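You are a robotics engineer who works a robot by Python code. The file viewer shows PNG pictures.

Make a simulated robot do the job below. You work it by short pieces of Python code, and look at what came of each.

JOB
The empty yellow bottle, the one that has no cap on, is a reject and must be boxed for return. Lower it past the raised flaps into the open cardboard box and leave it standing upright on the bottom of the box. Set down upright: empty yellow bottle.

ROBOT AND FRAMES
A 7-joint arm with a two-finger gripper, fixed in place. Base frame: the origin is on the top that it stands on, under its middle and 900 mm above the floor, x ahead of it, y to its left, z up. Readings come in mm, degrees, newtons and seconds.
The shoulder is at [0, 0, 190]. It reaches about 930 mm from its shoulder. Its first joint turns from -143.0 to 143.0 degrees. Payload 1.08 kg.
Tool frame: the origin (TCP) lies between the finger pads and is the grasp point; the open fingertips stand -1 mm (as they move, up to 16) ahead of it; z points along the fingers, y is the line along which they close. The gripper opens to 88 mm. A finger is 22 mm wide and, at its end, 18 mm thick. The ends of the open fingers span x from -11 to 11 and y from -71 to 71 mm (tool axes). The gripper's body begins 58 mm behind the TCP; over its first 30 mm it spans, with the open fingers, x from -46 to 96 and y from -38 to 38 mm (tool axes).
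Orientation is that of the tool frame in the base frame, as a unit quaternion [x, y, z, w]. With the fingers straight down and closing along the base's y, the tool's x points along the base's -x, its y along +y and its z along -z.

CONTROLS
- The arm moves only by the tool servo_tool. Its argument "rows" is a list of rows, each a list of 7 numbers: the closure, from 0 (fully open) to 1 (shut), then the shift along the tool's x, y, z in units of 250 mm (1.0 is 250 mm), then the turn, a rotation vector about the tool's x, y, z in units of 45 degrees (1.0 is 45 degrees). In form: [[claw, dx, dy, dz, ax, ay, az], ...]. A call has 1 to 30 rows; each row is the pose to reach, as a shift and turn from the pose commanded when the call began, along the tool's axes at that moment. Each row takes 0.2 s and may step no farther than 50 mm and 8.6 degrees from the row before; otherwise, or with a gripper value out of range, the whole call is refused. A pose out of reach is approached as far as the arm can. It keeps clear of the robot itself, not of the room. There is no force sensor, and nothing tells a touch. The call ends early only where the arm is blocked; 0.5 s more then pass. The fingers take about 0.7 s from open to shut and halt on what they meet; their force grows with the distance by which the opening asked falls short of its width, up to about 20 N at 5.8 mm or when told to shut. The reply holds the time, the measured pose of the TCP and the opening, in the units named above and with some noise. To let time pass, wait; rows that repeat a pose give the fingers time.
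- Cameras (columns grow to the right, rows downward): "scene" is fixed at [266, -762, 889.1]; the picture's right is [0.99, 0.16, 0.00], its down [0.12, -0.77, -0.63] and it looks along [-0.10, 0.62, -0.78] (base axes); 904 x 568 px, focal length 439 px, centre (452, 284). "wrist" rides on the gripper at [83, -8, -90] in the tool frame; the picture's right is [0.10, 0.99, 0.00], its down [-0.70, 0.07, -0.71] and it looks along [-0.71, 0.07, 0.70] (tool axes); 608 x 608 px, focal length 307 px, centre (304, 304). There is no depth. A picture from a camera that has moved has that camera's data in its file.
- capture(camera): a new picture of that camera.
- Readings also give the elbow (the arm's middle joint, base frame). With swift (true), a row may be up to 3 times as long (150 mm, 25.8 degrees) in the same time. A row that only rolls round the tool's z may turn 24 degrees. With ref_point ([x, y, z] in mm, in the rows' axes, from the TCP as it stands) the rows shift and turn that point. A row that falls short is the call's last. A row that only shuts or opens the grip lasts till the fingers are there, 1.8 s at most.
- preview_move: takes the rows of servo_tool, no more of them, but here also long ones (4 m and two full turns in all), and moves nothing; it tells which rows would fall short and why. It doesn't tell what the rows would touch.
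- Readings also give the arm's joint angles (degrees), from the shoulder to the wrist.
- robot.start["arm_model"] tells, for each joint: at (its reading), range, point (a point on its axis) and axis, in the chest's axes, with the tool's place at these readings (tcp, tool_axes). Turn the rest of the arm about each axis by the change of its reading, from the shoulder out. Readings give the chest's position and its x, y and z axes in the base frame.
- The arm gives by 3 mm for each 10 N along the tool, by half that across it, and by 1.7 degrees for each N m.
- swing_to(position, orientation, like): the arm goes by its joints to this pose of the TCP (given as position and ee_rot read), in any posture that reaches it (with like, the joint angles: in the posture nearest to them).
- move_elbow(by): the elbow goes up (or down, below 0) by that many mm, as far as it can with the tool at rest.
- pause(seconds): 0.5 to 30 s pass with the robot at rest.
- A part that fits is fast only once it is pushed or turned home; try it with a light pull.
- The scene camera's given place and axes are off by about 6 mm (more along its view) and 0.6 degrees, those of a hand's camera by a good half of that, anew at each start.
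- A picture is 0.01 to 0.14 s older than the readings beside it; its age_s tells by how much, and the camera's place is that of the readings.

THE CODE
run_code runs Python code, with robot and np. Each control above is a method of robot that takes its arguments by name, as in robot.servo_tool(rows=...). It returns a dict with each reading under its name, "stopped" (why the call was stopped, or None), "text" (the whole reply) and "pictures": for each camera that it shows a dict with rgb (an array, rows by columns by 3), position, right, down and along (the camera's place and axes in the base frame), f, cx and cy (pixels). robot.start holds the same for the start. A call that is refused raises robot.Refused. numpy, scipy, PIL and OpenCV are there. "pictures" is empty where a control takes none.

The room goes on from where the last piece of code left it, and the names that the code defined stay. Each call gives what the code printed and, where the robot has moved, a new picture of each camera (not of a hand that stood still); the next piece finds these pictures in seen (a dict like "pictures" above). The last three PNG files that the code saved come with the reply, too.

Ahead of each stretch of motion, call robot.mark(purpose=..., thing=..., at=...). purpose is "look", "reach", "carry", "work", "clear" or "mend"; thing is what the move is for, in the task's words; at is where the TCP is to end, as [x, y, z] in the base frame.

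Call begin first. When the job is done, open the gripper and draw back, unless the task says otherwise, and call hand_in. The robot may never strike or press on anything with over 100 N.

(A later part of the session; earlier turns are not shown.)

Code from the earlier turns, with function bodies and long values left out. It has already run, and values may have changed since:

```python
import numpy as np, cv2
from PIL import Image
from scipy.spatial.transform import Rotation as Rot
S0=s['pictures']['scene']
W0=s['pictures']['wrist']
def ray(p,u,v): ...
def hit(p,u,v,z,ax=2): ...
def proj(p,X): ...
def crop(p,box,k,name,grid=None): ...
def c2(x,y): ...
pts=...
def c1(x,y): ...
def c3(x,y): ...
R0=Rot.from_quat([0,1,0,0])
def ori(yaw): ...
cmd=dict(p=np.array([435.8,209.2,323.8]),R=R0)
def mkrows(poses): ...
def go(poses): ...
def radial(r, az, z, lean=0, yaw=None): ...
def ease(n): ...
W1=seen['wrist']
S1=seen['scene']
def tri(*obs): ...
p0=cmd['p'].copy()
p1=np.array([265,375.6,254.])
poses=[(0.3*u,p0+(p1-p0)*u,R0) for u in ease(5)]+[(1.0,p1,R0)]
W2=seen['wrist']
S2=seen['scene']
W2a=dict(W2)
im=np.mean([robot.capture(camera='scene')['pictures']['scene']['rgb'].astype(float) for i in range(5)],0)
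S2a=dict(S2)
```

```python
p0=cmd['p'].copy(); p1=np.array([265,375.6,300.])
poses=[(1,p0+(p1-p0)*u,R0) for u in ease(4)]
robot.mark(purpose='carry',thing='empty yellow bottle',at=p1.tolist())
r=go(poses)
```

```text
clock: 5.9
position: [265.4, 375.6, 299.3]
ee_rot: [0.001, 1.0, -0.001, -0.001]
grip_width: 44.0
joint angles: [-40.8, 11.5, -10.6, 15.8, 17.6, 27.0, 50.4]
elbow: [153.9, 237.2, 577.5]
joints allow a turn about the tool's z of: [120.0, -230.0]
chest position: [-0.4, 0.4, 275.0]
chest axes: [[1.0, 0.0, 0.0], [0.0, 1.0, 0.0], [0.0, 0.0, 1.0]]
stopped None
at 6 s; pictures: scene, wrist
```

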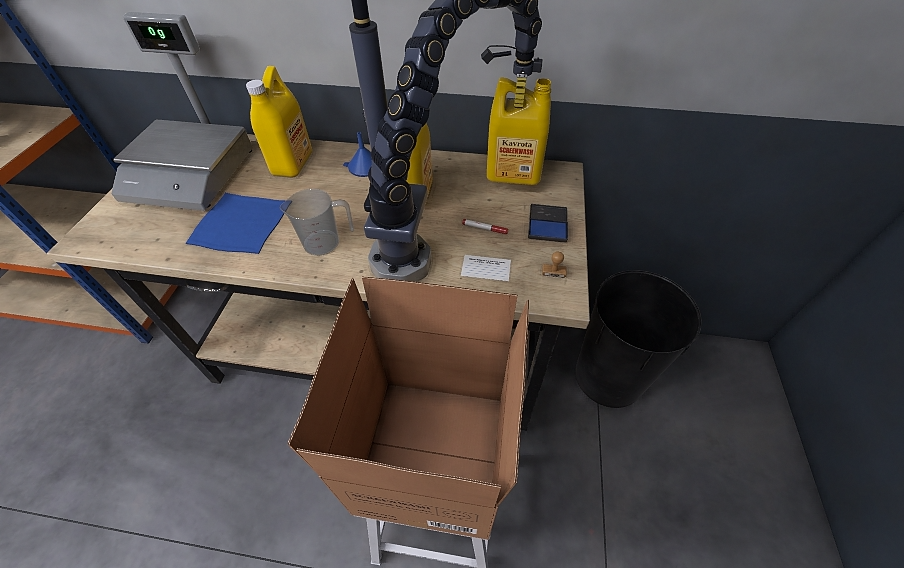

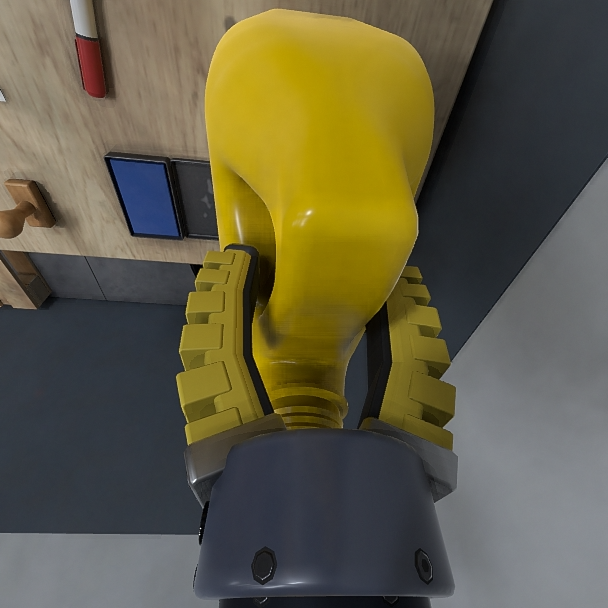

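```python
def wcam(p,R):
    Rw=Rot.from_quat(r['ee_rot'])
    W=seen['wrist']; f=lambda v: R.apply(Rw.inv().apply(v))
    return dict(position=np.array(p)+f(W['position']-np.array(r['position'])),right=f(W['right']),down=f(W['down']),along=f(W['along']),f=W['f'],cx=304,cy=304)
C=S0['position']
box0={n:hit(S0,*c2(*q),z) for (n,q),z in zip(pts.items(),[-310,-310,0,0,0,0,-315,-315]+[165]*8)}
for k in (1,0.9):
  for (az,rr,z,yaw) in [(0,375,470,-55),(-5,370,480,-60)]:
    p=Rot.from_euler('z',az,degrees=True).apply([rr,0,z]); cam=wcam(p,ori(yaw))
    print(k,az,yaw,{n:tuple(proj(cam,C+k*(X-C)).round().astype(int).tolist()) for n,X in box0.items()})
def cyl(rr,az,z): return Rot.from_euler('z',az,degrees=True).apply([rr,0,z])
p0=cmd['p']; r0=np.hypot(*p0[:2]); a0=np.degrees(np.arctan2(p0[1],p0[0]))
poses=[]
for u in ease(18):
    w=1-(1-u)**1.7
    poses.append((1,cyl(r0+(368-r0)*u,a0+(-5-a0)*u,p0[2]+(480-p0[2])*w),ori(-60*u)))
P=np.array([p0]+[p for _,p,_ in poses]); print(np.linalg.norm(np.diff(P,axis=0),axis=1)); print(P)
print(robot.preview_move(rows=mkrows(poses))['text'])
```

```text
1 0 -55 {'botBL': (82, -13), 'botBR': (230, 112), 'foldBL': (-48, -25), 'foldBR': (199, 158), 'foldFL': (-56, 186), 'foldFR': (131, 277), 'outFL': (46, 134), 'outFR': (172, 212), 'flapB_L': (-202, -47), 'flapB_R': (173, 193), 'flapF_L': (-148, 235), 'flapF_R': (92, 331), 'flapL_B': (-238, -64), 'flapL_F': (-165, 225), 'flapR_B': (186, 209), 'flapR_F': (106, 333)}
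1 -5 -60 {'botBL': (98, -2), 'botBR': (245, 108), 'foldBL': (-19, -6), 'foldBR': (220, 152), 'foldFL': (-16, 201), 'foldFR': (159, 278), 'outFL': (71, 147), 'outFR': (193, 214), 'flapB_L': (-152, -20), 'flapB_R': (199, 184), 'flapF_L': (-92, 251), 'flapF_R': (127, 331), 'flapL_B': (-183, -32), 'flapL_F': (-107, 243), 'flapR_B': (212, 200), 'flapR_F': (140, 332)}
0.9 0 -55 {'botBL': (58, 33), 'botBR': (207, 146), 'foldBL': (-79, 47), 'foldBR': (168, 203), 'foldFL': (-77, 227), 'foldFR': (109, 307), 'outFL': (28, 165), 'outFR': (154, 237), 'flapB_L': (-236, 58), 'flapB_R': (133, 250), 'flapF_L': (-170, 285), 'flapF_R': (68, 365), 'flapL_B': (-270, 45), 'flapL_F': (-187, 277), 'flapR_B': (147, 263), 'flapR_F': (82, 367)}
0.9 -5 -60 {'botBL': (78, 44), 'botBR': (224, 143), 'foldBL': (-42, 64), 'foldBR': (192, 198), 'foldFL': (-32, 241), 'foldFR': (141, 308), 'outFL': (57, 178), 'outFR': (178, 239), 'flapB_L': (-174, 80), 'flapB_R': (164, 242), 'flapF_L': (-108, 298), 'flapF_R': (107, 364), 'flapL_B': (-203, 70), 'flapL_F': (-123, 291), 'flapR_B': (178, 255), 'flapR_F': (120, 366)}
[ 4.8 13.7 21.7 28.5 33.9 37.9 40.5 41.6 41.4 40.1 37.7 34.4 30.4 25.9
 20.8 15.4  9.5  3.3]
[[265.  375.6 300. ]
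 [267.8 372.7 302.5]
 [275.7 364.1 309.7]
 [287.8 350.1 321. ]
 [302.9 330.8 335.6]
 [319.5 306.6 352.5]
 [336.3 278.  370.8]
 [352.  245.6 389.5]
 [365.2 210.7 407.7]
 [375.4 174.2 424.6]
 [382.  137.7 439.6]
 [385.1 102.4 452.3]
 [385.1  69.5 462.4]
 [382.7  40.1 469.9]
 [378.8  15.  475. ]
 [374.4  -5.1 478. ]
 [370.4 -19.9 479.5]
 [367.6 -29.  479.9]
 [366.6 -32.1 480. ]]
every row is in reach
at 6 s; pictures: scene, wrist
```

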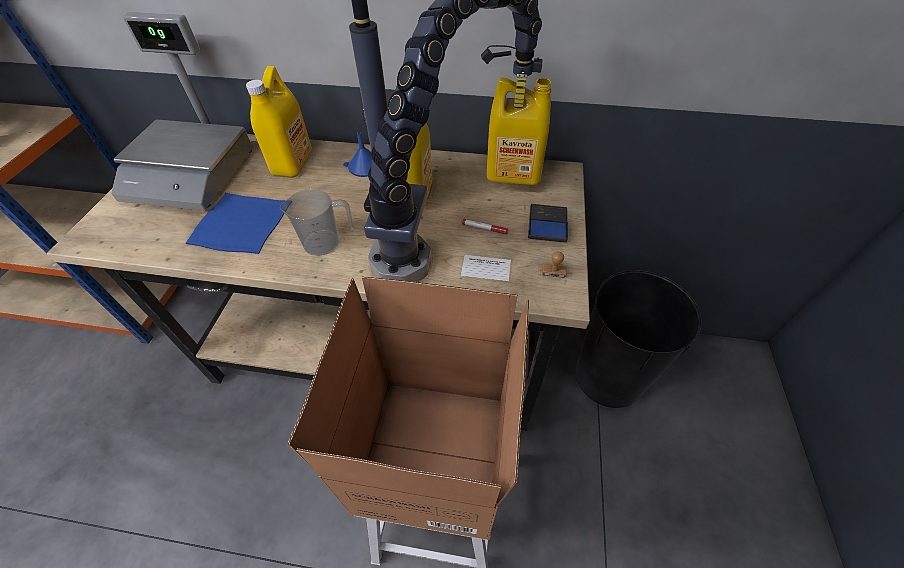

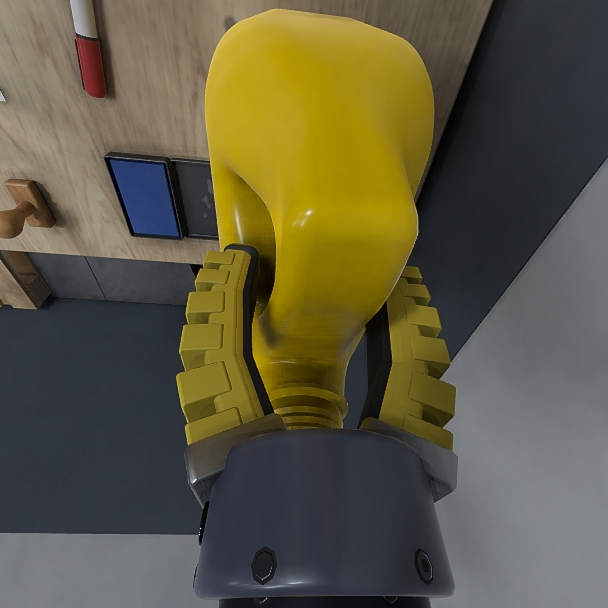

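```python
robot.mark(purpose='carry',thing='empty yellow bottle',at=poses[-1][1].tolist())
r=go(poses)
```

```text
clock: 9.9
position: [367.4, -32.8, 479.7]
ee_rot: [0.499, 0.866, 0.0, -0.001]
grip_width: 44.4
joint angles: [-1.5, 5.8, 3.2, 12.2, -6.7, 37.9, 56.8]
elbow: [176.9, -20.3, 669.2]
joints allow a turn about the tool's z of: [120.0, -230.0]
chest position: [-0.4, 0.4, 275.0]
chest axes: [[1.0, 0.0, 0.0], [0.0, 1.0, 0.0], [0.0, 0.0, 1.0]]
stopped None
at 10 s; pictures: scene, wrist
```

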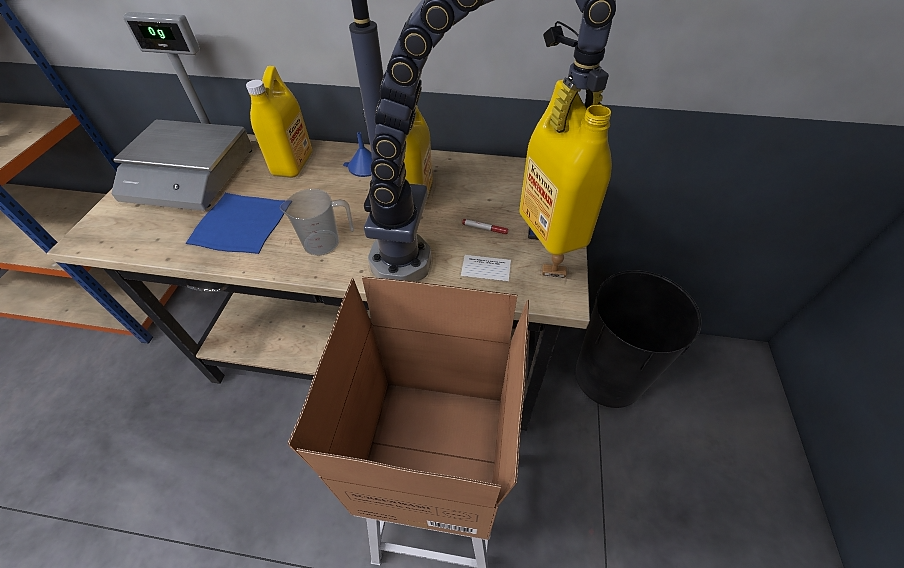

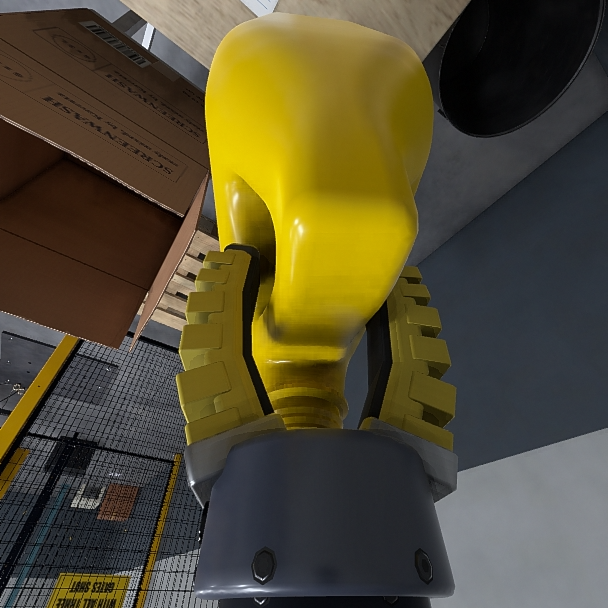

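```python
def avg(cam,n=6,g=1):
    ps=[robot.capture(camera=cam)['pictures'][cam] for i in range(n)]
    P=dict(ps[-1]); P['rgb']=(255*(np.mean([p['rgb'].astype(float) for p in ps],0)/255)**g).astype(np.uint8)
    for k in ('position','right','down','along'): P[k]=np.mean([p[k] for p in ps],0)
    return P
W3=avg('wrist',g=0.6); S3=avg('scene')
crop(W3,(0,0,240,190),5,'a.png'); crop(W3,(0,140,240,370),5,'b.png'); crop(S3,(500,50,630,270),5,'c.png')
for k in (1,0.95,0.9): print(k,{n:tuple(proj(W3,C+k*(X-C)).round().astype(int).tolist()) for n,X in box0.items()})
```

```text
1 {'botBL': (100, 1), 'botBR': (246, 110), 'foldBL': (-14, -3), 'foldBR': (221, 155), 'foldFL': (-14, 202), 'foldFR': (160, 279), 'outFL': (73, 148), 'outFR': (194, 216), 'flapB_L': (-145, -16), 'flapB_R': (200, 187), 'flapF_L': (-90, 252), 'flapF_R': (128, 332), 'flapL_B': (-176, -28), 'flapL_F': (-105, 244), 'flapR_B': (214, 202), 'flapR_F': (141, 334)}
0.95 {'botBL': (91, 23), 'botBR': (236, 127), 'foldBL': (-26, 31), 'foldBR': (208, 177), 'foldFL': (-22, 221), 'foldFR': (151, 294), 'outFL': (66, 163), 'outFR': (186, 227), 'flapB_L': (-156, 33), 'flapB_R': (184, 215), 'flapF_L': (-97, 274), 'flapF_R': (118, 348), 'flapL_B': (-186, 23), 'flapL_F': (-113, 267), 'flapR_B': (197, 229), 'flapR_F': (131, 350)}
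0.9 {'botBL': (81, 47), 'botBR': (225, 145), 'foldBL': (-38, 67), 'foldBR': (194, 201), 'foldFL': (-30, 242), 'foldFR': (141, 309), 'outFL': (59, 179), 'outFR': (179, 240), 'flapB_L': (-168, 83), 'flapB_R': (166, 245), 'flapF_L': (-106, 298), 'flapF_R': (107, 365), 'flapL_B': (-197, 74), 'flapL_F': (-121, 291), 'flapR_B': (180, 257), 'flapR_F': (120, 367)}
at 10 s; pictures: a.png, b.png, c.png
```

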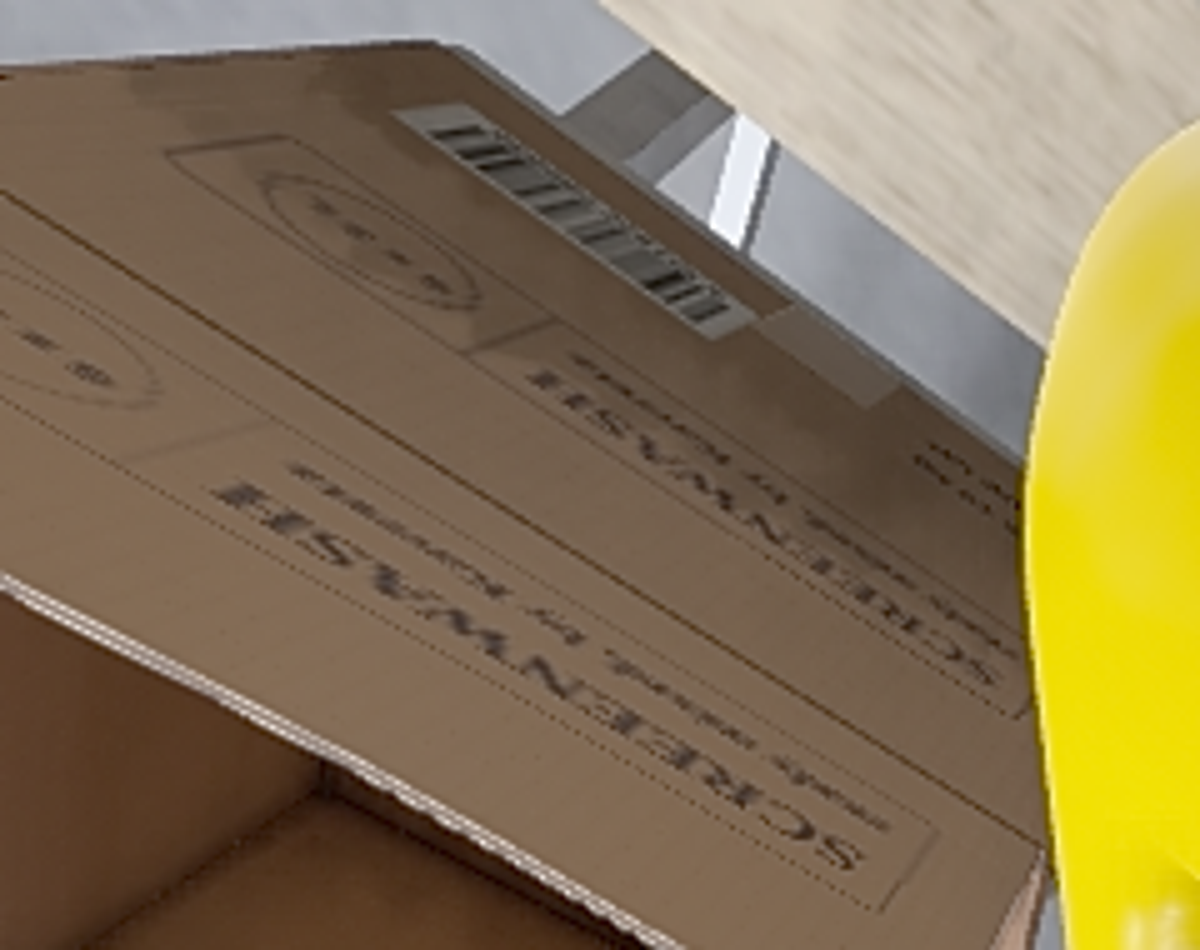

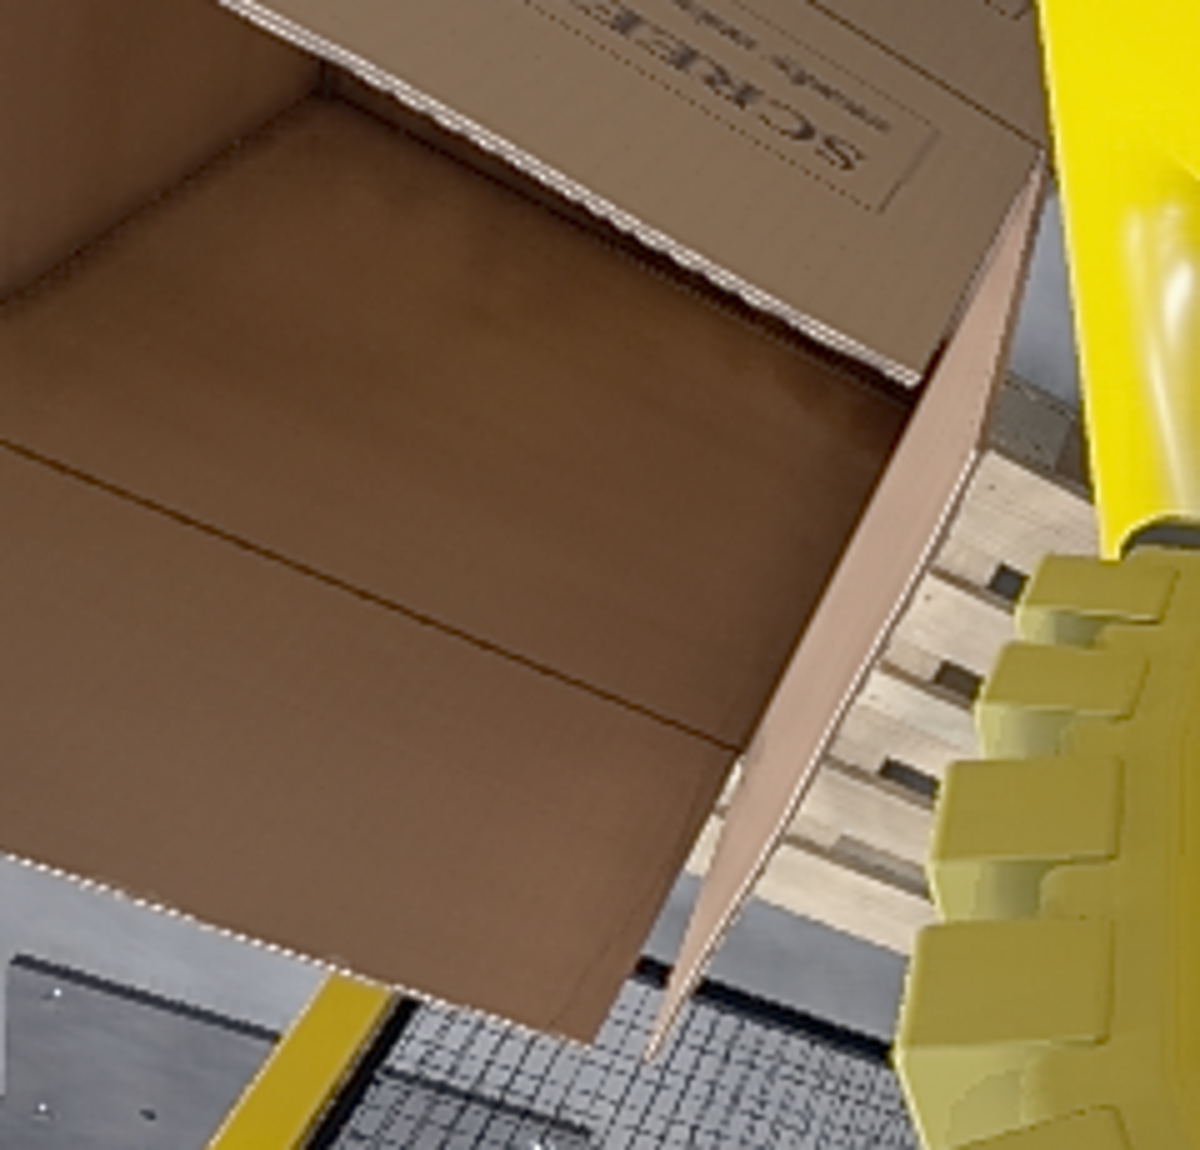

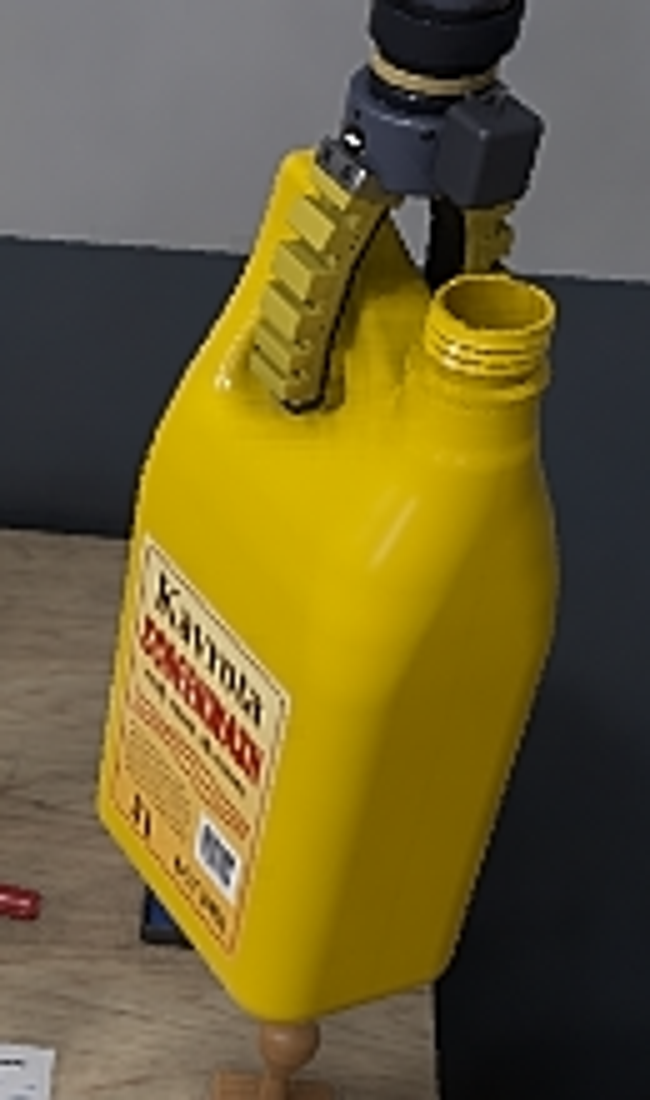

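```python
wa=lambda x,y:(x/5,y/5); wb=lambda x,y:(x/5,140+y/5)
wp=dict(flapB_R=wb(916,382),flapR_B=wb(978,452),flapR_F=wb(650,1060),flapF_R=wb(590,1046),foldFR=wb(741,751),foldBR=wb(1043,148))
for n,q in wp.items(): print(n,tri((S0,*c2(*pts[n])),(W3,*q)))
from scipy.optimize import least_squares
def model(v):
    cx,cy,th,a,b,z0,z1=v[:7]; Rz=Rot.from_euler('z',th,degrees=True); t=4
    f=lambda sx,sy,z,o=0: Rz.apply([sx*(a+o),sy*(b+o),0])+[cx,cy,z]
    return [(S0,c2(*pts['botBL']),f(-1,1,z0)),(S0,c2(*pts['botBR']),f(1,1,z0)),(S0,c2(*pts['foldBL']),f(-1,1,z1)),(S0,c2(*pts['foldBR']),f(1,1,z1)),
      (S0,c2(*pts['foldFL']),f(-1,-1,z1,t)),(S0,c2(*pts['foldFR']),f(1,-1,z1,t)),(S0,c2(*pts['outFL']),f(-1,-1,z0-v[7],t)),(S0,c2(*pts['outFR']),f(1,-1,z0-v[7],t)),
      (W3,wp['foldFR'],f(1,-1,z1)),(W3,wp['foldBR'],f(1,1,z1,t)),(W3,wb(320,93),f(-1,-1,z0)),(W3,wa(437,42),f(-1,1,z0-v[7],t))]
def res(v): return np.concatenate([proj(p,X)-q for p,q,X in model(v)]+[[(v[7]-6)/4]])
o=least_squares(res,[150,-400,0,160,170,-250,40,6]); print(o.x); print(res(o.x)[:-1].reshape(-1,2))
crop(S3,(355,310,535,480),6,'a.png')
```

```text
flapB_R (array([ 308.4, -222.5,  202.9]), array([0.2, 0.2]))
flapR_B (array([ 330.4, -232.6,  203.4]), array([0.6, 0.6]))
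flapR_F (array([ 330.7, -570.7,  206. ]), array([0.3, 0.3]))
flapF_R (array([ 308.9, -579.9,  203.1]), array([0.5, 0.5]))
foldFR (array([ 312.3, -571.4,   39.2]), array([4.4, 4.4]))
foldBR (array([ 310.4, -230.2,   33.9]), array([2.4, 2.4]))
[ 150.8 -400.5    0.4  159.6  168.6 -261.5   38.6    5. ]
[[-1.8 -1.3]
 [-2.3 -1.1]
 [-0.6 -0.5]
 [-1.4 -1.1]
 [-1.7  0.6]
 [-0.7  0.1]
 [-2.  -0.7]
 [-2.1 -1.2]
 [ 2.  -0.2]
 [ 3.   1.4]
 [ 1.9  0.6]
 [ 1.4  2.2]]
at 10 s; pictures: a.png
```

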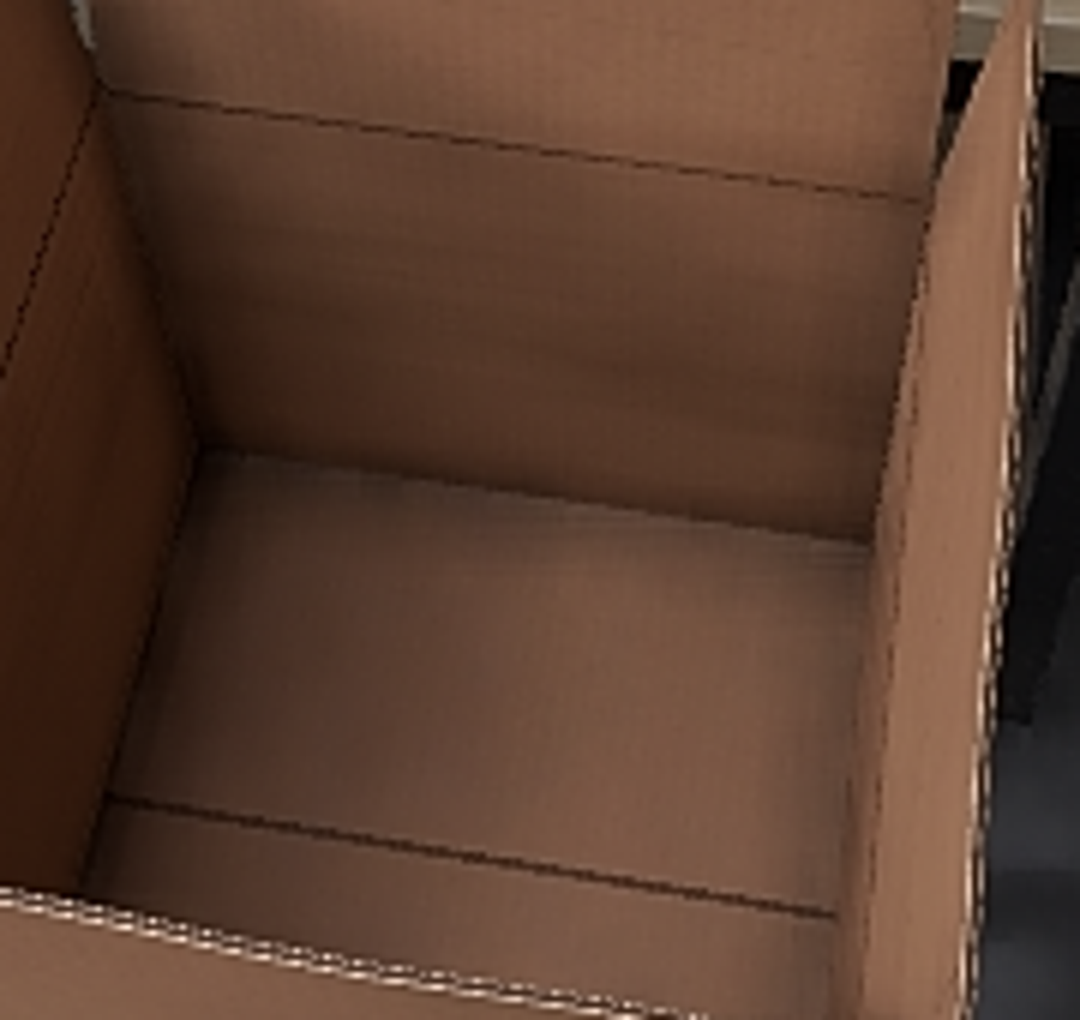

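```python
from scipy.interpolate import PchipInterpolator
wps=[(*cmd['p'],-60),(*cyl(356,-18,497),-66),(*cyl(351,-35,500),-74),(*cyl(351,-50,500),-82),(*cyl(358,-60,496),-86.5),(158,-350,474,-89),(151,-378,425,-90),(150,-390,330,-90),(150,-390,200,-90),(150,-390,35,-90)]
def spline(wps,n,c=1,ramp=0.22):
    wps=np.array(wps,float); d=np.r_[0,np.cumsum(np.linalg.norm(np.diff(wps[:,:3],axis=0),axis=1))]
    f=PchipInterpolator(d,wps); t=(np.arange(n)+0.5)/n
    v=np.sin(np.pi/2*np.minimum(1,np.minimum(t,1-t)/ramp)); u=np.cumsum(v)/v.sum()
    return [(c,q[:3],ori(q[3])) for q in f(u*d[-1])]
poses=spline(wps,27)
P=np.array([cmd['p']]+[p for _,p,_ in poses]); print(np.linalg.norm(np.diff(P,axis=0),axis=1)); print(P)
print(robot.preview_move(rows=mkrows(poses))['text'])
print(robot.preview_move(rows=mkrows(poses+[(1,[150,-390,-25],ori(-90))]))['text'])
```

```text
[ 5.  14.6 23.  29.5 34.  37.1 37.2 36.6 37.3 37.2 38.  36.1 36.4 38.5
 36.1 37.6 37.4 37.  37.1 37.1 37.  36.8 34.4 29.6 22.7 14.3  4.9]
[[ 366.6  -32.1  480. ]
 [ 365.3  -36.7  481.4]
 [ 361.2  -50.1  485.2]
 [ 354.1  -71.2  490.8]
 [ 343.6  -98.3  495.9]
 [ 329.7 -129.2  498. ]
 [ 312.5 -162.1  499.3]
 [ 292.8 -193.7  500. ]
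 [ 270.5 -222.7  500. ]
 [ 245.  -249.9  500. ]
 [ 218.1 -275.7  499.9]
 [ 188.6 -299.5  497.6]
 [ 167.9 -327.9  489.5]
 [ 156.4 -355.3  468.4]
 [ 151.5 -374.7  435.6]
 [ 150.5 -383.   400.4]
 [ 150.1 -388.3  363.3]
 [ 150.  -390.   325.9]
 [ 150.  -390.   288.9]
 [ 150.  -390.   251.8]
 [ 150.  -390.   214.7]
 [ 150.  -390.   177.7]
 [ 150.  -390.   140.9]
 [ 150.  -390.   106.5]
 [ 150.  -390.    76.9]
 [ 150.  -390.    54.2]
 [ 150.  -390.    39.9]
 [ 150.  -390.    35. ]]
every row is in reach
every row is in reach
at 10 s; pictures: scene, wrist
```

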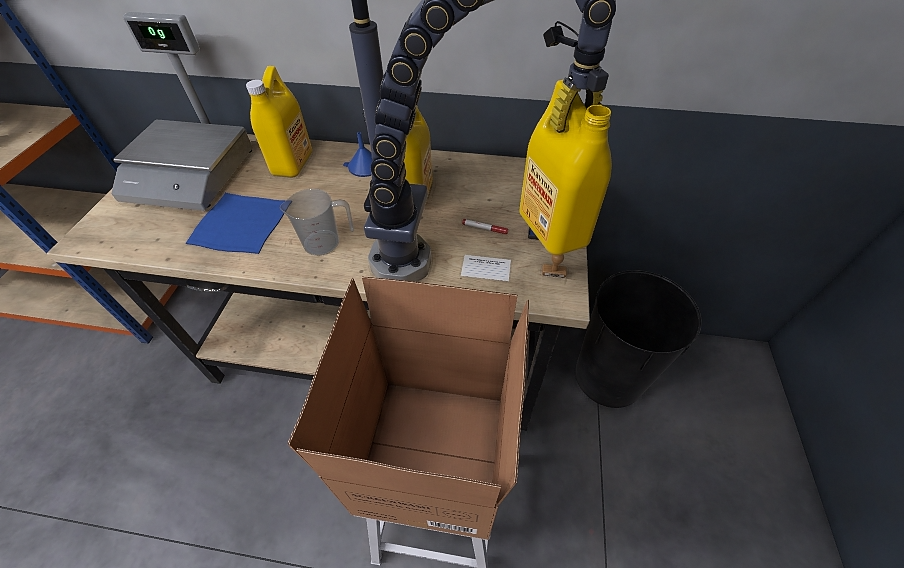

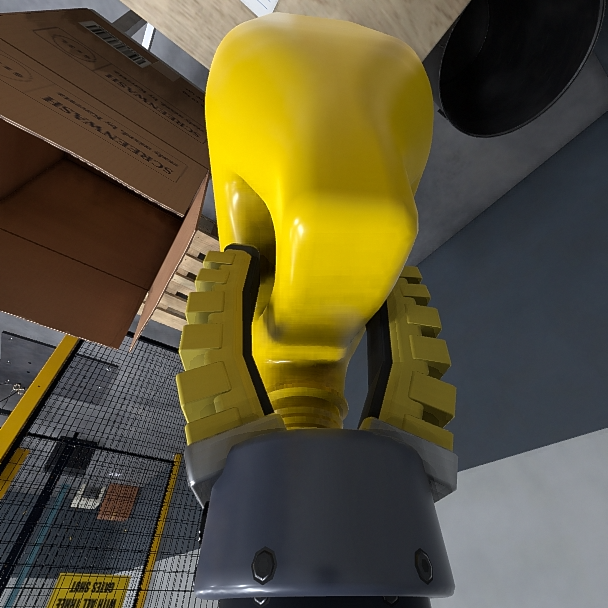

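```python
robot.mark(purpose='carry',thing='empty yellow bottle',at=[150,-390,35])
r=go(poses)
```

```text
clock: 15.7
position: [151.1, -388.9, 33.0]
ee_rot: [0.707, 0.707, 0.0, 0.001]
grip_width: 44.4
joint angles: [64.5, 19.1, 5.6, 24.3, -14.0, 8.5, 28.8]
elbow: [114.8, -327.6, 416.0]
joints allow a turn about the tool's z of: [170.0, -210.0]
chest position: [-0.4, 0.4, 275.0]
chest axes: [[1.0, 0.0, 0.0], [0.0, 1.0, 0.0], [0.0, 0.0, 1.0]]
stopped None
at 16 s; pictures: scene, wrist
```

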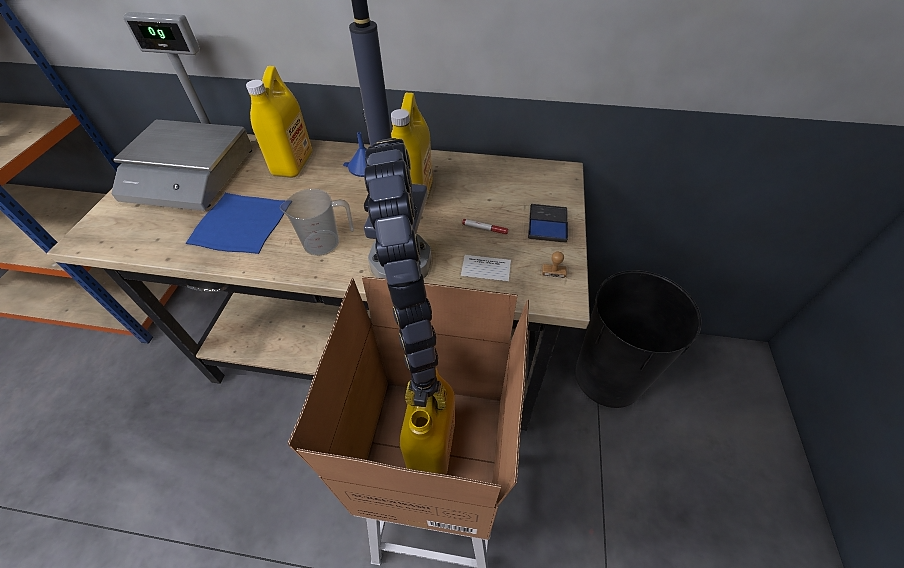

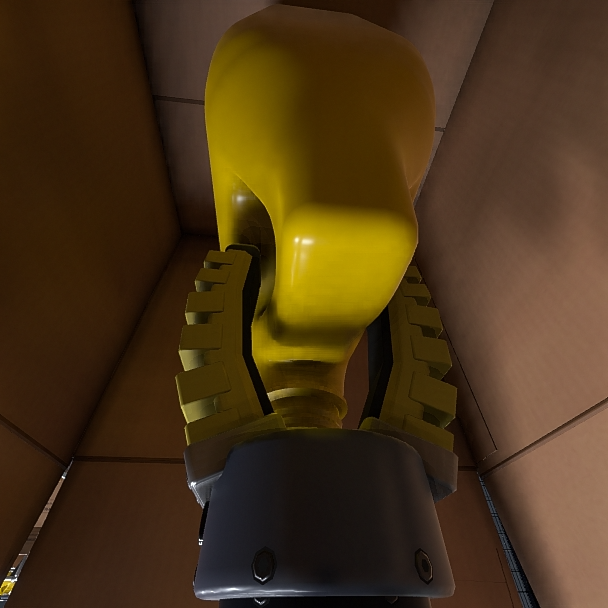

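```python
W4=avg('wrist',g=0.5); S4=avg('scene')
crop(W4,(110,0,260,260),4,'a.png'); crop(W4,(380,0,530,260),4,'b.png'); crop(W4,(0,400,608,560),2,'c.png')
print(W4['position'])
for z in (-270,-260,-250): print(z,hit(W4,182,235,z),hit(W4,153,97,z),hit(W4,444,130,z),hit(S0,355+105/6,310+798/6,z),hit(S0,355+836/6,310+915/6,z))
```

```text
[ 142.6 -305.   124.7]
-270 [ -11.4 -575.2 -270. ] [ -11.8 -400.6 -270. ] [ 316.5 -399.5 -270. ] [  -4.  -401.4 -270. ] [ 316.6 -399.4 -270. ]
-260 [  -7.5 -568.4 -260. ] [  -7.9 -398.2 -260. ] [ 312.1 -397.1 -260. ] [  -1.7 -404.5 -260. ] [ 316.2 -402.5 -260. ]
-250 [  -3.6 -561.5 -250. ] [  -4.  -395.8 -250. ] [ 307.7 -394.7 -250. ] [   0.6 -407.6 -250. ] [ 315.7 -405.7 -250. ]
at 16 s; pictures: a.png, b.png, c.png
```

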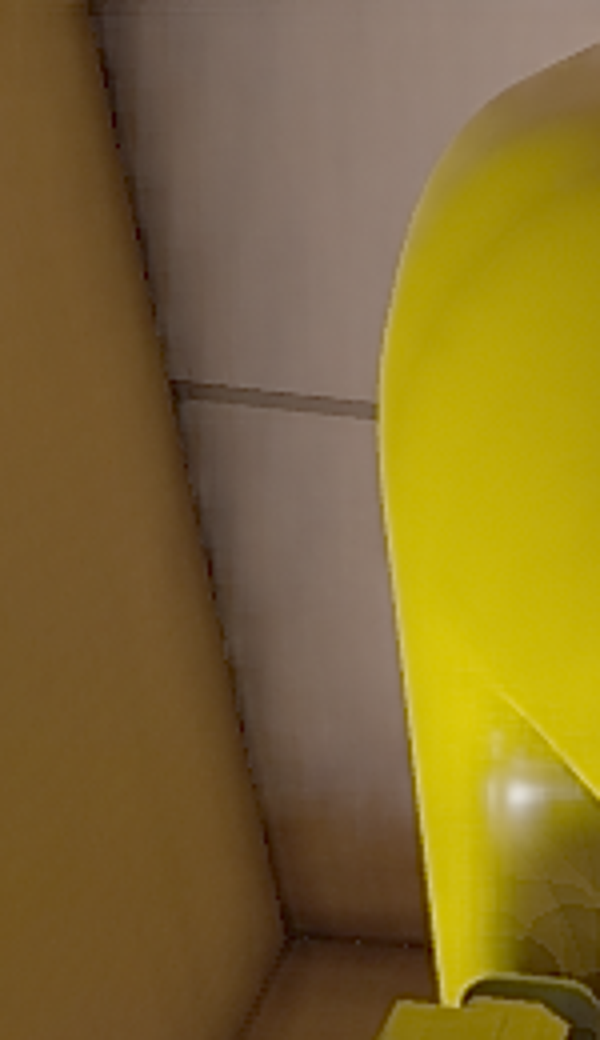

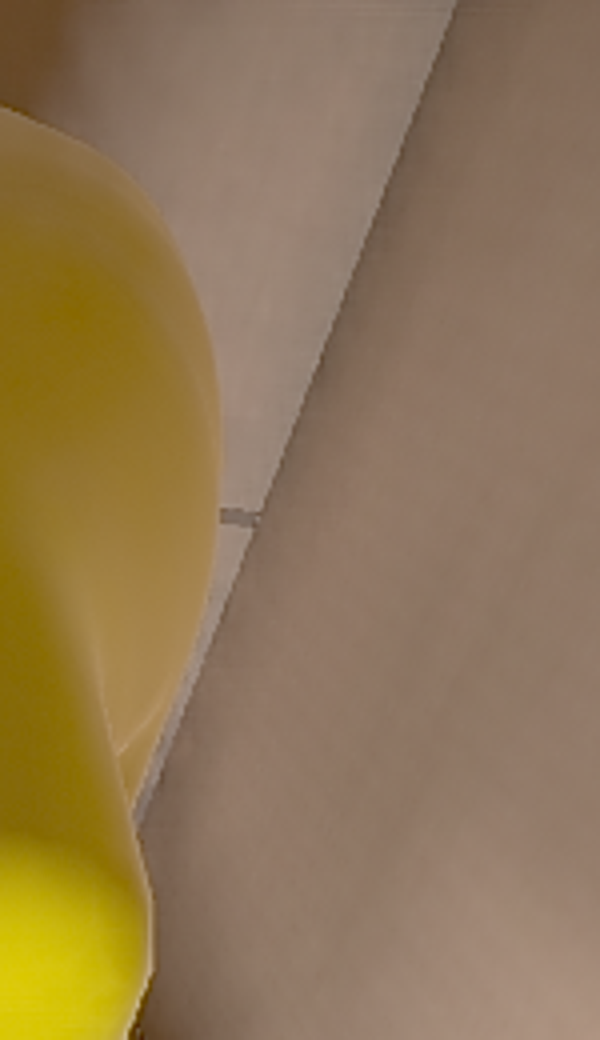

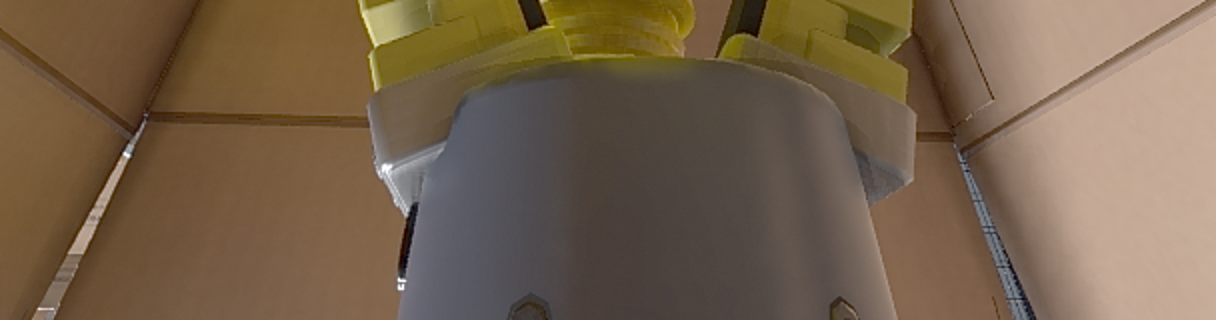

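```python
def adj(P,e):
    B=np.array([P['right'],P['down'],P['along']]).T
    B2=B@Rot.from_rotvec(e[3:],degrees=True).as_matrix()
    Q=dict(P); Q['position']=P['position']+B@e[:3]; Q['right'],Q['down'],Q['along']=B2.T; return Q
sc=lambda x,y:(355+x/6,310+y/6)
free=[[('S',c2(*pts[n])),('W3',wp[n])] for n in ('flapB_R','flapR_B','flapR_F','flapF_R')]
free+=[[('S',(557.5,257)),('W1',(26,201)),('W0',(108,56))],[('S',(470+568/8,80+153/8)),('W1',(200+280/3,895/3))]]
tab=[[('S',(583,163)),('W1',(383,258)),('W0',(541,180))],[('S',(589,321.5)),('W0',(35,128))]]
def res2(v):
    cx,cy,th,a,b,z0,z1,t=v[:8]; es=v[8:14]; ew=v[14:20]
    cams=dict(S=adj(S0,es),W0=adj(W0,ew),W1=adj(W1,ew),W3=adj(W3,ew),W4=adj(W4,ew))
    Rz=Rot.from_euler('z',th,degrees=True)
    f=lambda sx,sy,z,o=0: Rz.apply([sx*(a+o),sy*(b+o),0])+[cx,cy,z]
    ob=[('S',sc(200,447),f(-1,1,z0)),('S',sc(874,545),f(1,1,z0)),('S',sc(100,90),f(-1,1,z1)),('S',sc(931,203),f(1,1,z1)),('S',sc(105,798),f(-1,0,z0)),('S',sc(836,915),f(1,0,z0)),
      ('S',c2(*pts['foldFL']),f(-1,-1,z1,t)),('S',c2(*pts['foldFR']),f(1,-1,z1,t)),('S',c2(*pts['outFL']),f(-1,-1,z0-t,t)),('S',c2(*pts['outFR']),f(1,-1,z0-t,t)),
      ('W3',wp['foldFR'],f(1,-1,z1)),('W3',wp['foldBR'],f(1,1,z1,t)),('W3',wb(320,93),f(-1,-1,z0)),('W3',wa(437,42),f(-1,1,z0-t,t)),
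      ('W4',(110+290/4,937/4),f(-1,-1,z0)),('W4',(110+172/4,388/4),f(-1,0,z0)),('W4',(380+259/4,519/4),f(1,0,z0)),('W4',(146/2,400+117/2),f(-1,-1,z1)),('W4',(954/2,400+138/2),f(1,-1,z1))]
    R=[(proj(cams[c],X)-q)/0.7 for c,q,X in ob]
    for o_ in free:
        X,_=tri(*[(cams[c],*q) for c,q in o_]); R+=[(proj(cams[c],X)-q)/0.8 for c,q in o_]
    for o_ in tab[:1]:
        X=np.mean([hit(cams[c],*q,0) for c,q in o_],0); R+=[(proj(cams[c],X)-q)/1.2 for c,q in o_]
    R+=[es[:3]/[4,4,7],es[3:]/0.4,ew[:3]/[2.2,2.2,3.5],ew[3:]/0.25,[(t-4)/2]]
    return np.concatenate(R)
o=least_squares(res2,np.r_[151,-400,0,160,168,-261,39,4,np.zeros(12)])
np.set_printoptions(precision=2); print(o.x); print(np.sqrt(np.diag(np.linalg.inv(o.jac.T@o.jac)))); print(o.fun)
```

```text
[ 153.83 -398.67    0.33  158.63  167.96 -255.55   45.68    3.      8.49
    0.92   -1.29    0.37   -0.41    0.26   -0.21    0.48    0.23   -0.3
    0.18    0.09]
[1.27 1.81 0.14 0.87 0.92 3.42 2.27 0.7  2.49 2.71 3.73 0.12 0.12 0.13
 1.35 1.67 2.03 0.09 0.1  0.09]
[-0.28  0.01 -1.39 -0.47  1.01  0.11 -0.38 -1.4  -0.39  0.19 -0.7  -0.15
  0.13  0.93 -0.44 -0.13  0.43  0.28 -1.   -0.38  1.16  0.03  2.03  1.86
  0.15 -0.94 -0.83  0.73 -0.19  0.4  -0.1  -0.09 -0.33 -0.53  0.01 -0.27
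 -0.16  0.28  0.44  0.05 -0.65 -0.35 -0.11 -0.03  0.13  0.12  0.71  0.09
 -0.54 -0.19  0.91  0.15 -0.71 -0.25  0.33  0.07 -0.27  0.3   0.2  -1.45
 -0.05  0.06  0.05  0.27 -0.12 -0.08  0.12  0.38 -0.41 -0.33  2.12  0.23
 -0.18  0.92 -1.02  0.64 -0.09  0.22  0.07 -1.18  0.73  0.36 -0.5 ]
at 16 s; pictures: none, as the robot has not moved
```

```python
p0=cmd['p'].copy(); p1=np.array([150,-390,-4.])
poses=[(1,p0+(p1-p0)*u,ori(-90)) for u in (0.15,0.4,0.63,0.8,0.91,0.97,1)]
robot.mark(purpose='carry',thing='empty yellow bottle',at=p1.tolist())
r=go(poses)
W5=avg('wrist',g=0.5); S5=avg('scene')
print(W5['position'],W4['position'])
g=lambda P: cv2.cvtColor(P['rgb'],cv2.COLOR_RGB2GRAY)
Image.fromarray(np.dstack([g(W4),g(W5),g(W5)])).crop((150,0,480,450)).resize((990,1350),Image.BICUBIC).save('a.png')
```

```text
clock: 17.3
position: [150.5, -389.0, -4.4]
ee_rot: [0.707, 0.707, -0.001, 0.0]
grip_width: 44.4
joint angles: [63.9, 21.4, 5.8, 23.6, -13.8, 7.2, 28.4]
elbow: [120.7, -335.0, 382.7]
joints allow a turn about the tool's z of: [160.0, -210.0]
chest position: [-0.4, 0.4, 275.0]
chest axes: [[1.0, 0.0, 0.0], [0.0, 1.0, 0.0], [0.0, 0.0, 1.0]]
stopped None
[ 141.8 -305.9   85.2] [ 142.6 -305.   124.7]
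at 17 s; pictures: scene, wrist, a.png
```

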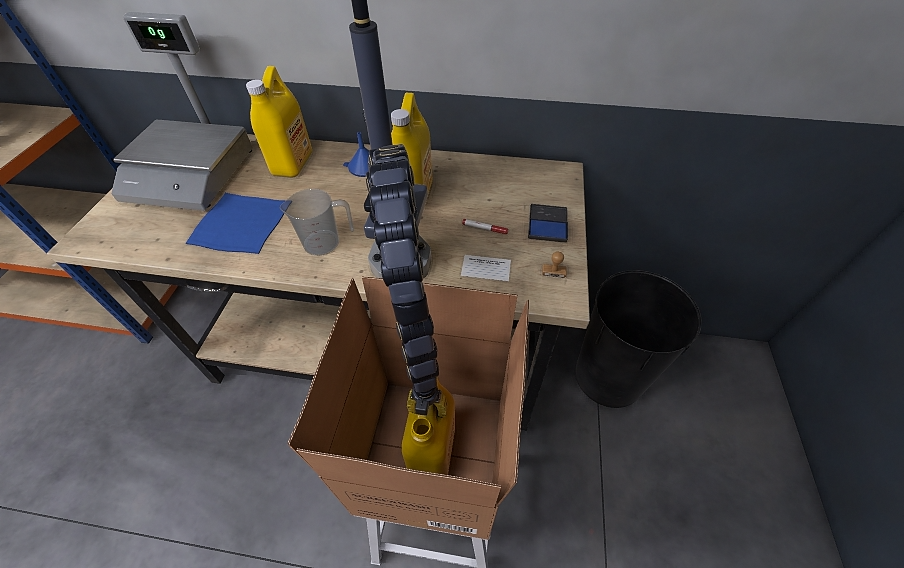

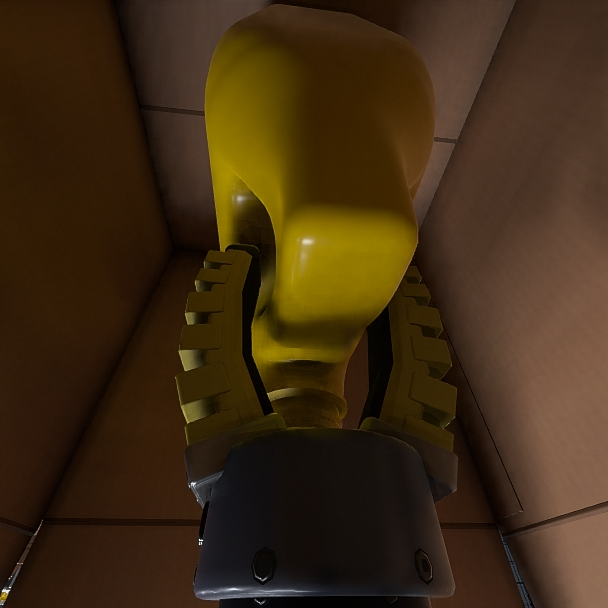

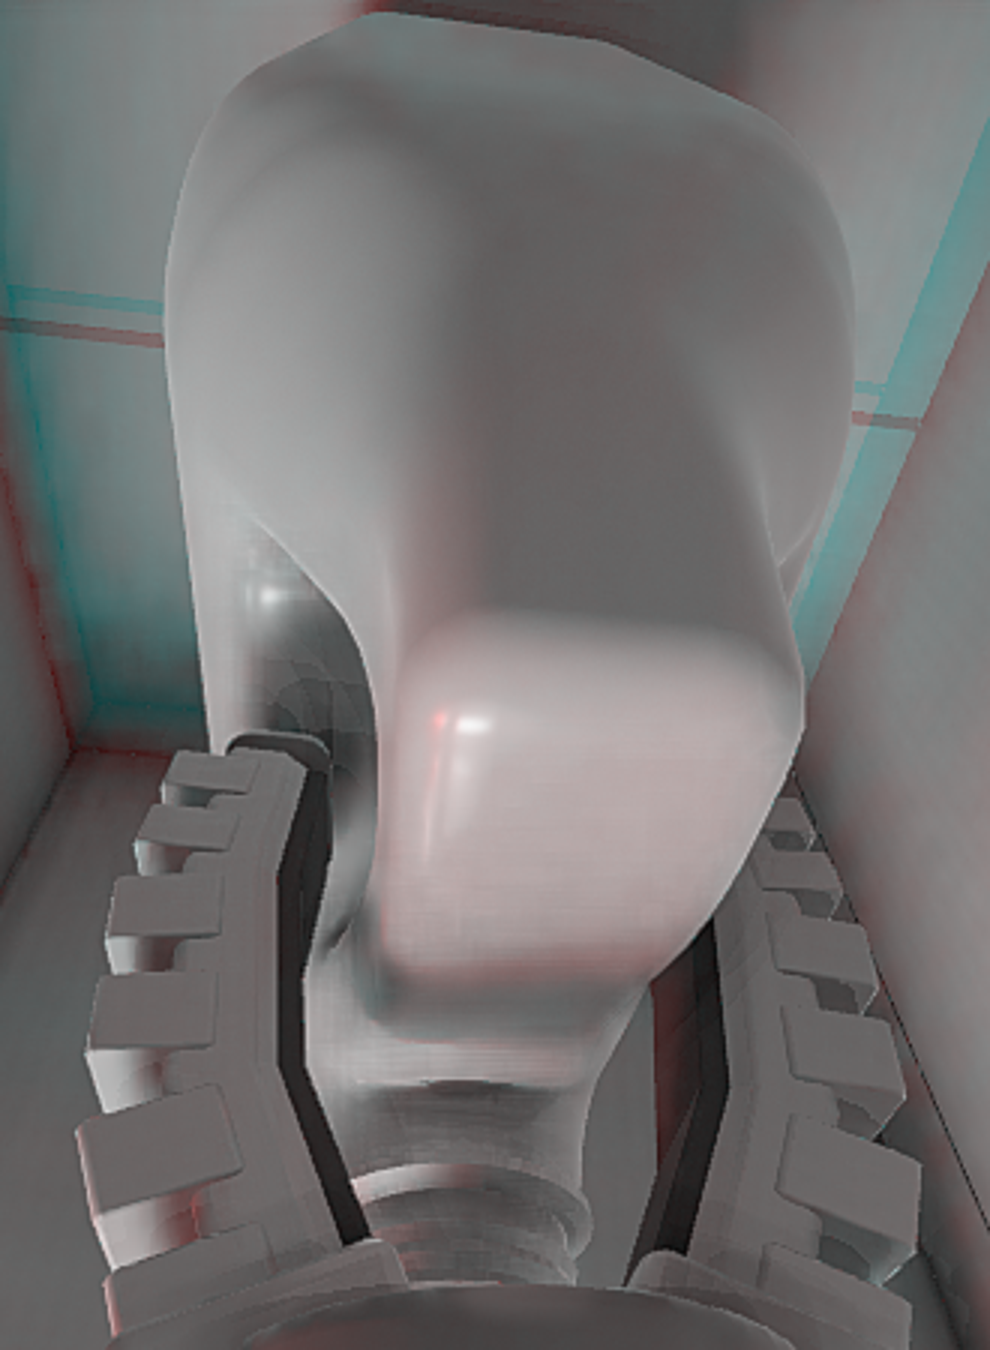

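```python
def tile(P,uv,k=12,h=14):
    u,v=uv; a=P['rgb'][v-h:v+h,u-h:u+h].astype(float).mean(2); a=(a-a.min())/(a.max()-a.min())*255
    return cv2.resize(a.astype(np.uint8),None,fx=k,fy=k,interpolation=cv2.INTER_CUBIC)
A=[(182,234),(153,97),(445,130)]; B=[(174,248),(141,107),(457,141)]
Image.fromarray(np.vstack([np.hstack([tile(W4,q) for q in A]),np.hstack([tile(W5,q) for q in B])])).save('a.png')
for a,b in zip(A,B): print(tri((W4,*a),(W5,*b)))
```

```text
(array([ -22.92, -592.24, -298.44]), array([0.95, 0.95]))
(array([ -13.03, -401.83, -273.69]), array([0.34, 0.34]))
(array([ 330.19, -406.08, -298.17]), array([0.01, 0.01]))
at 17 s; pictures: a.png
```

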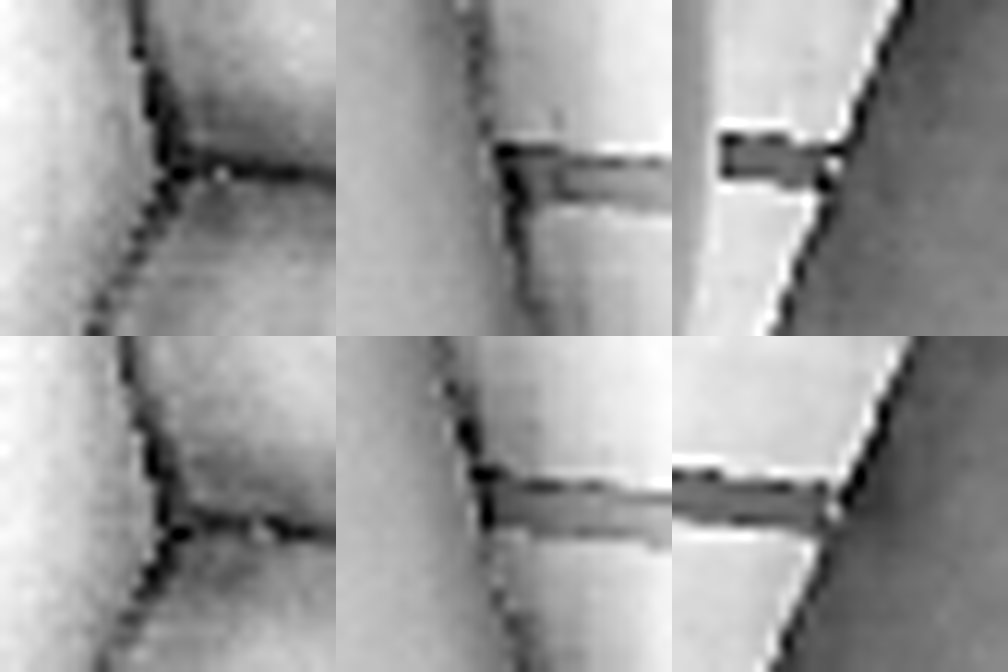

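```python
v=o.x; cx,cy,th,a,b,z0,z1,t=v[:8]; ew=v[14:20]
Rz=Rot.from_euler('z',th,degrees=True); f=lambda sx,sy,z,o=0: Rz.apply([sx*(a+o),sy*(b+o),0])+[cx,cy,z]
for W in (W4,W5):
    Q=adj(W,ew); print([proj(Q,X) for X in (f(-1,-1,z0),f(-1,0,z0),f(1,0,z0),f(-1,-1,z1),f(1,-1,z1))])
A=[(73,458),(477,469)]; B=[(44,521),(498,526)]
Image.fromarray(np.vstack([np.hstack([tile(W4,q,12,20) for q in A]),np.hstack([tile(W5,q,12,20) for q in B])])).save('a.png')
print(np.array([robot.capture(camera='wrist')['pictures']['wrist']['position'] for i in range(8)]))
print(W4['along'],W5['along'],W4['right'],W5['right'])
```

```text
[array([182.37, 234.53]), array([152.93,  96.94]), array([444.52, 129.38]), array([ 73.01, 458.31]), array([476.89, 469.2 ])]
[array([174.93, 251.01]), array([139.92, 106.86]), array([458.05, 141.68]), array([ 41.73, 522.86]), array([500.17, 528.85])]
[[ 141.8 -305.9   85.2]
 [ 141.8 -305.9   85.2]
 [ 141.8 -305.9   85.2]
 [ 141.8 -305.9   85.2]
 [ 141.8 -305.9   85.2]
 [ 141.8 -305.9   85.2]
 [ 141.8 -305.9   85.2]
 [ 141.8 -305.9   85.2]]
[ 0.07 -0.71 -0.7 ] [ 0.07 -0.71 -0.7 ] [0.99 0.1  0.  ] [0.99 0.1  0.  ]
at 17 s; pictures: a.png
```

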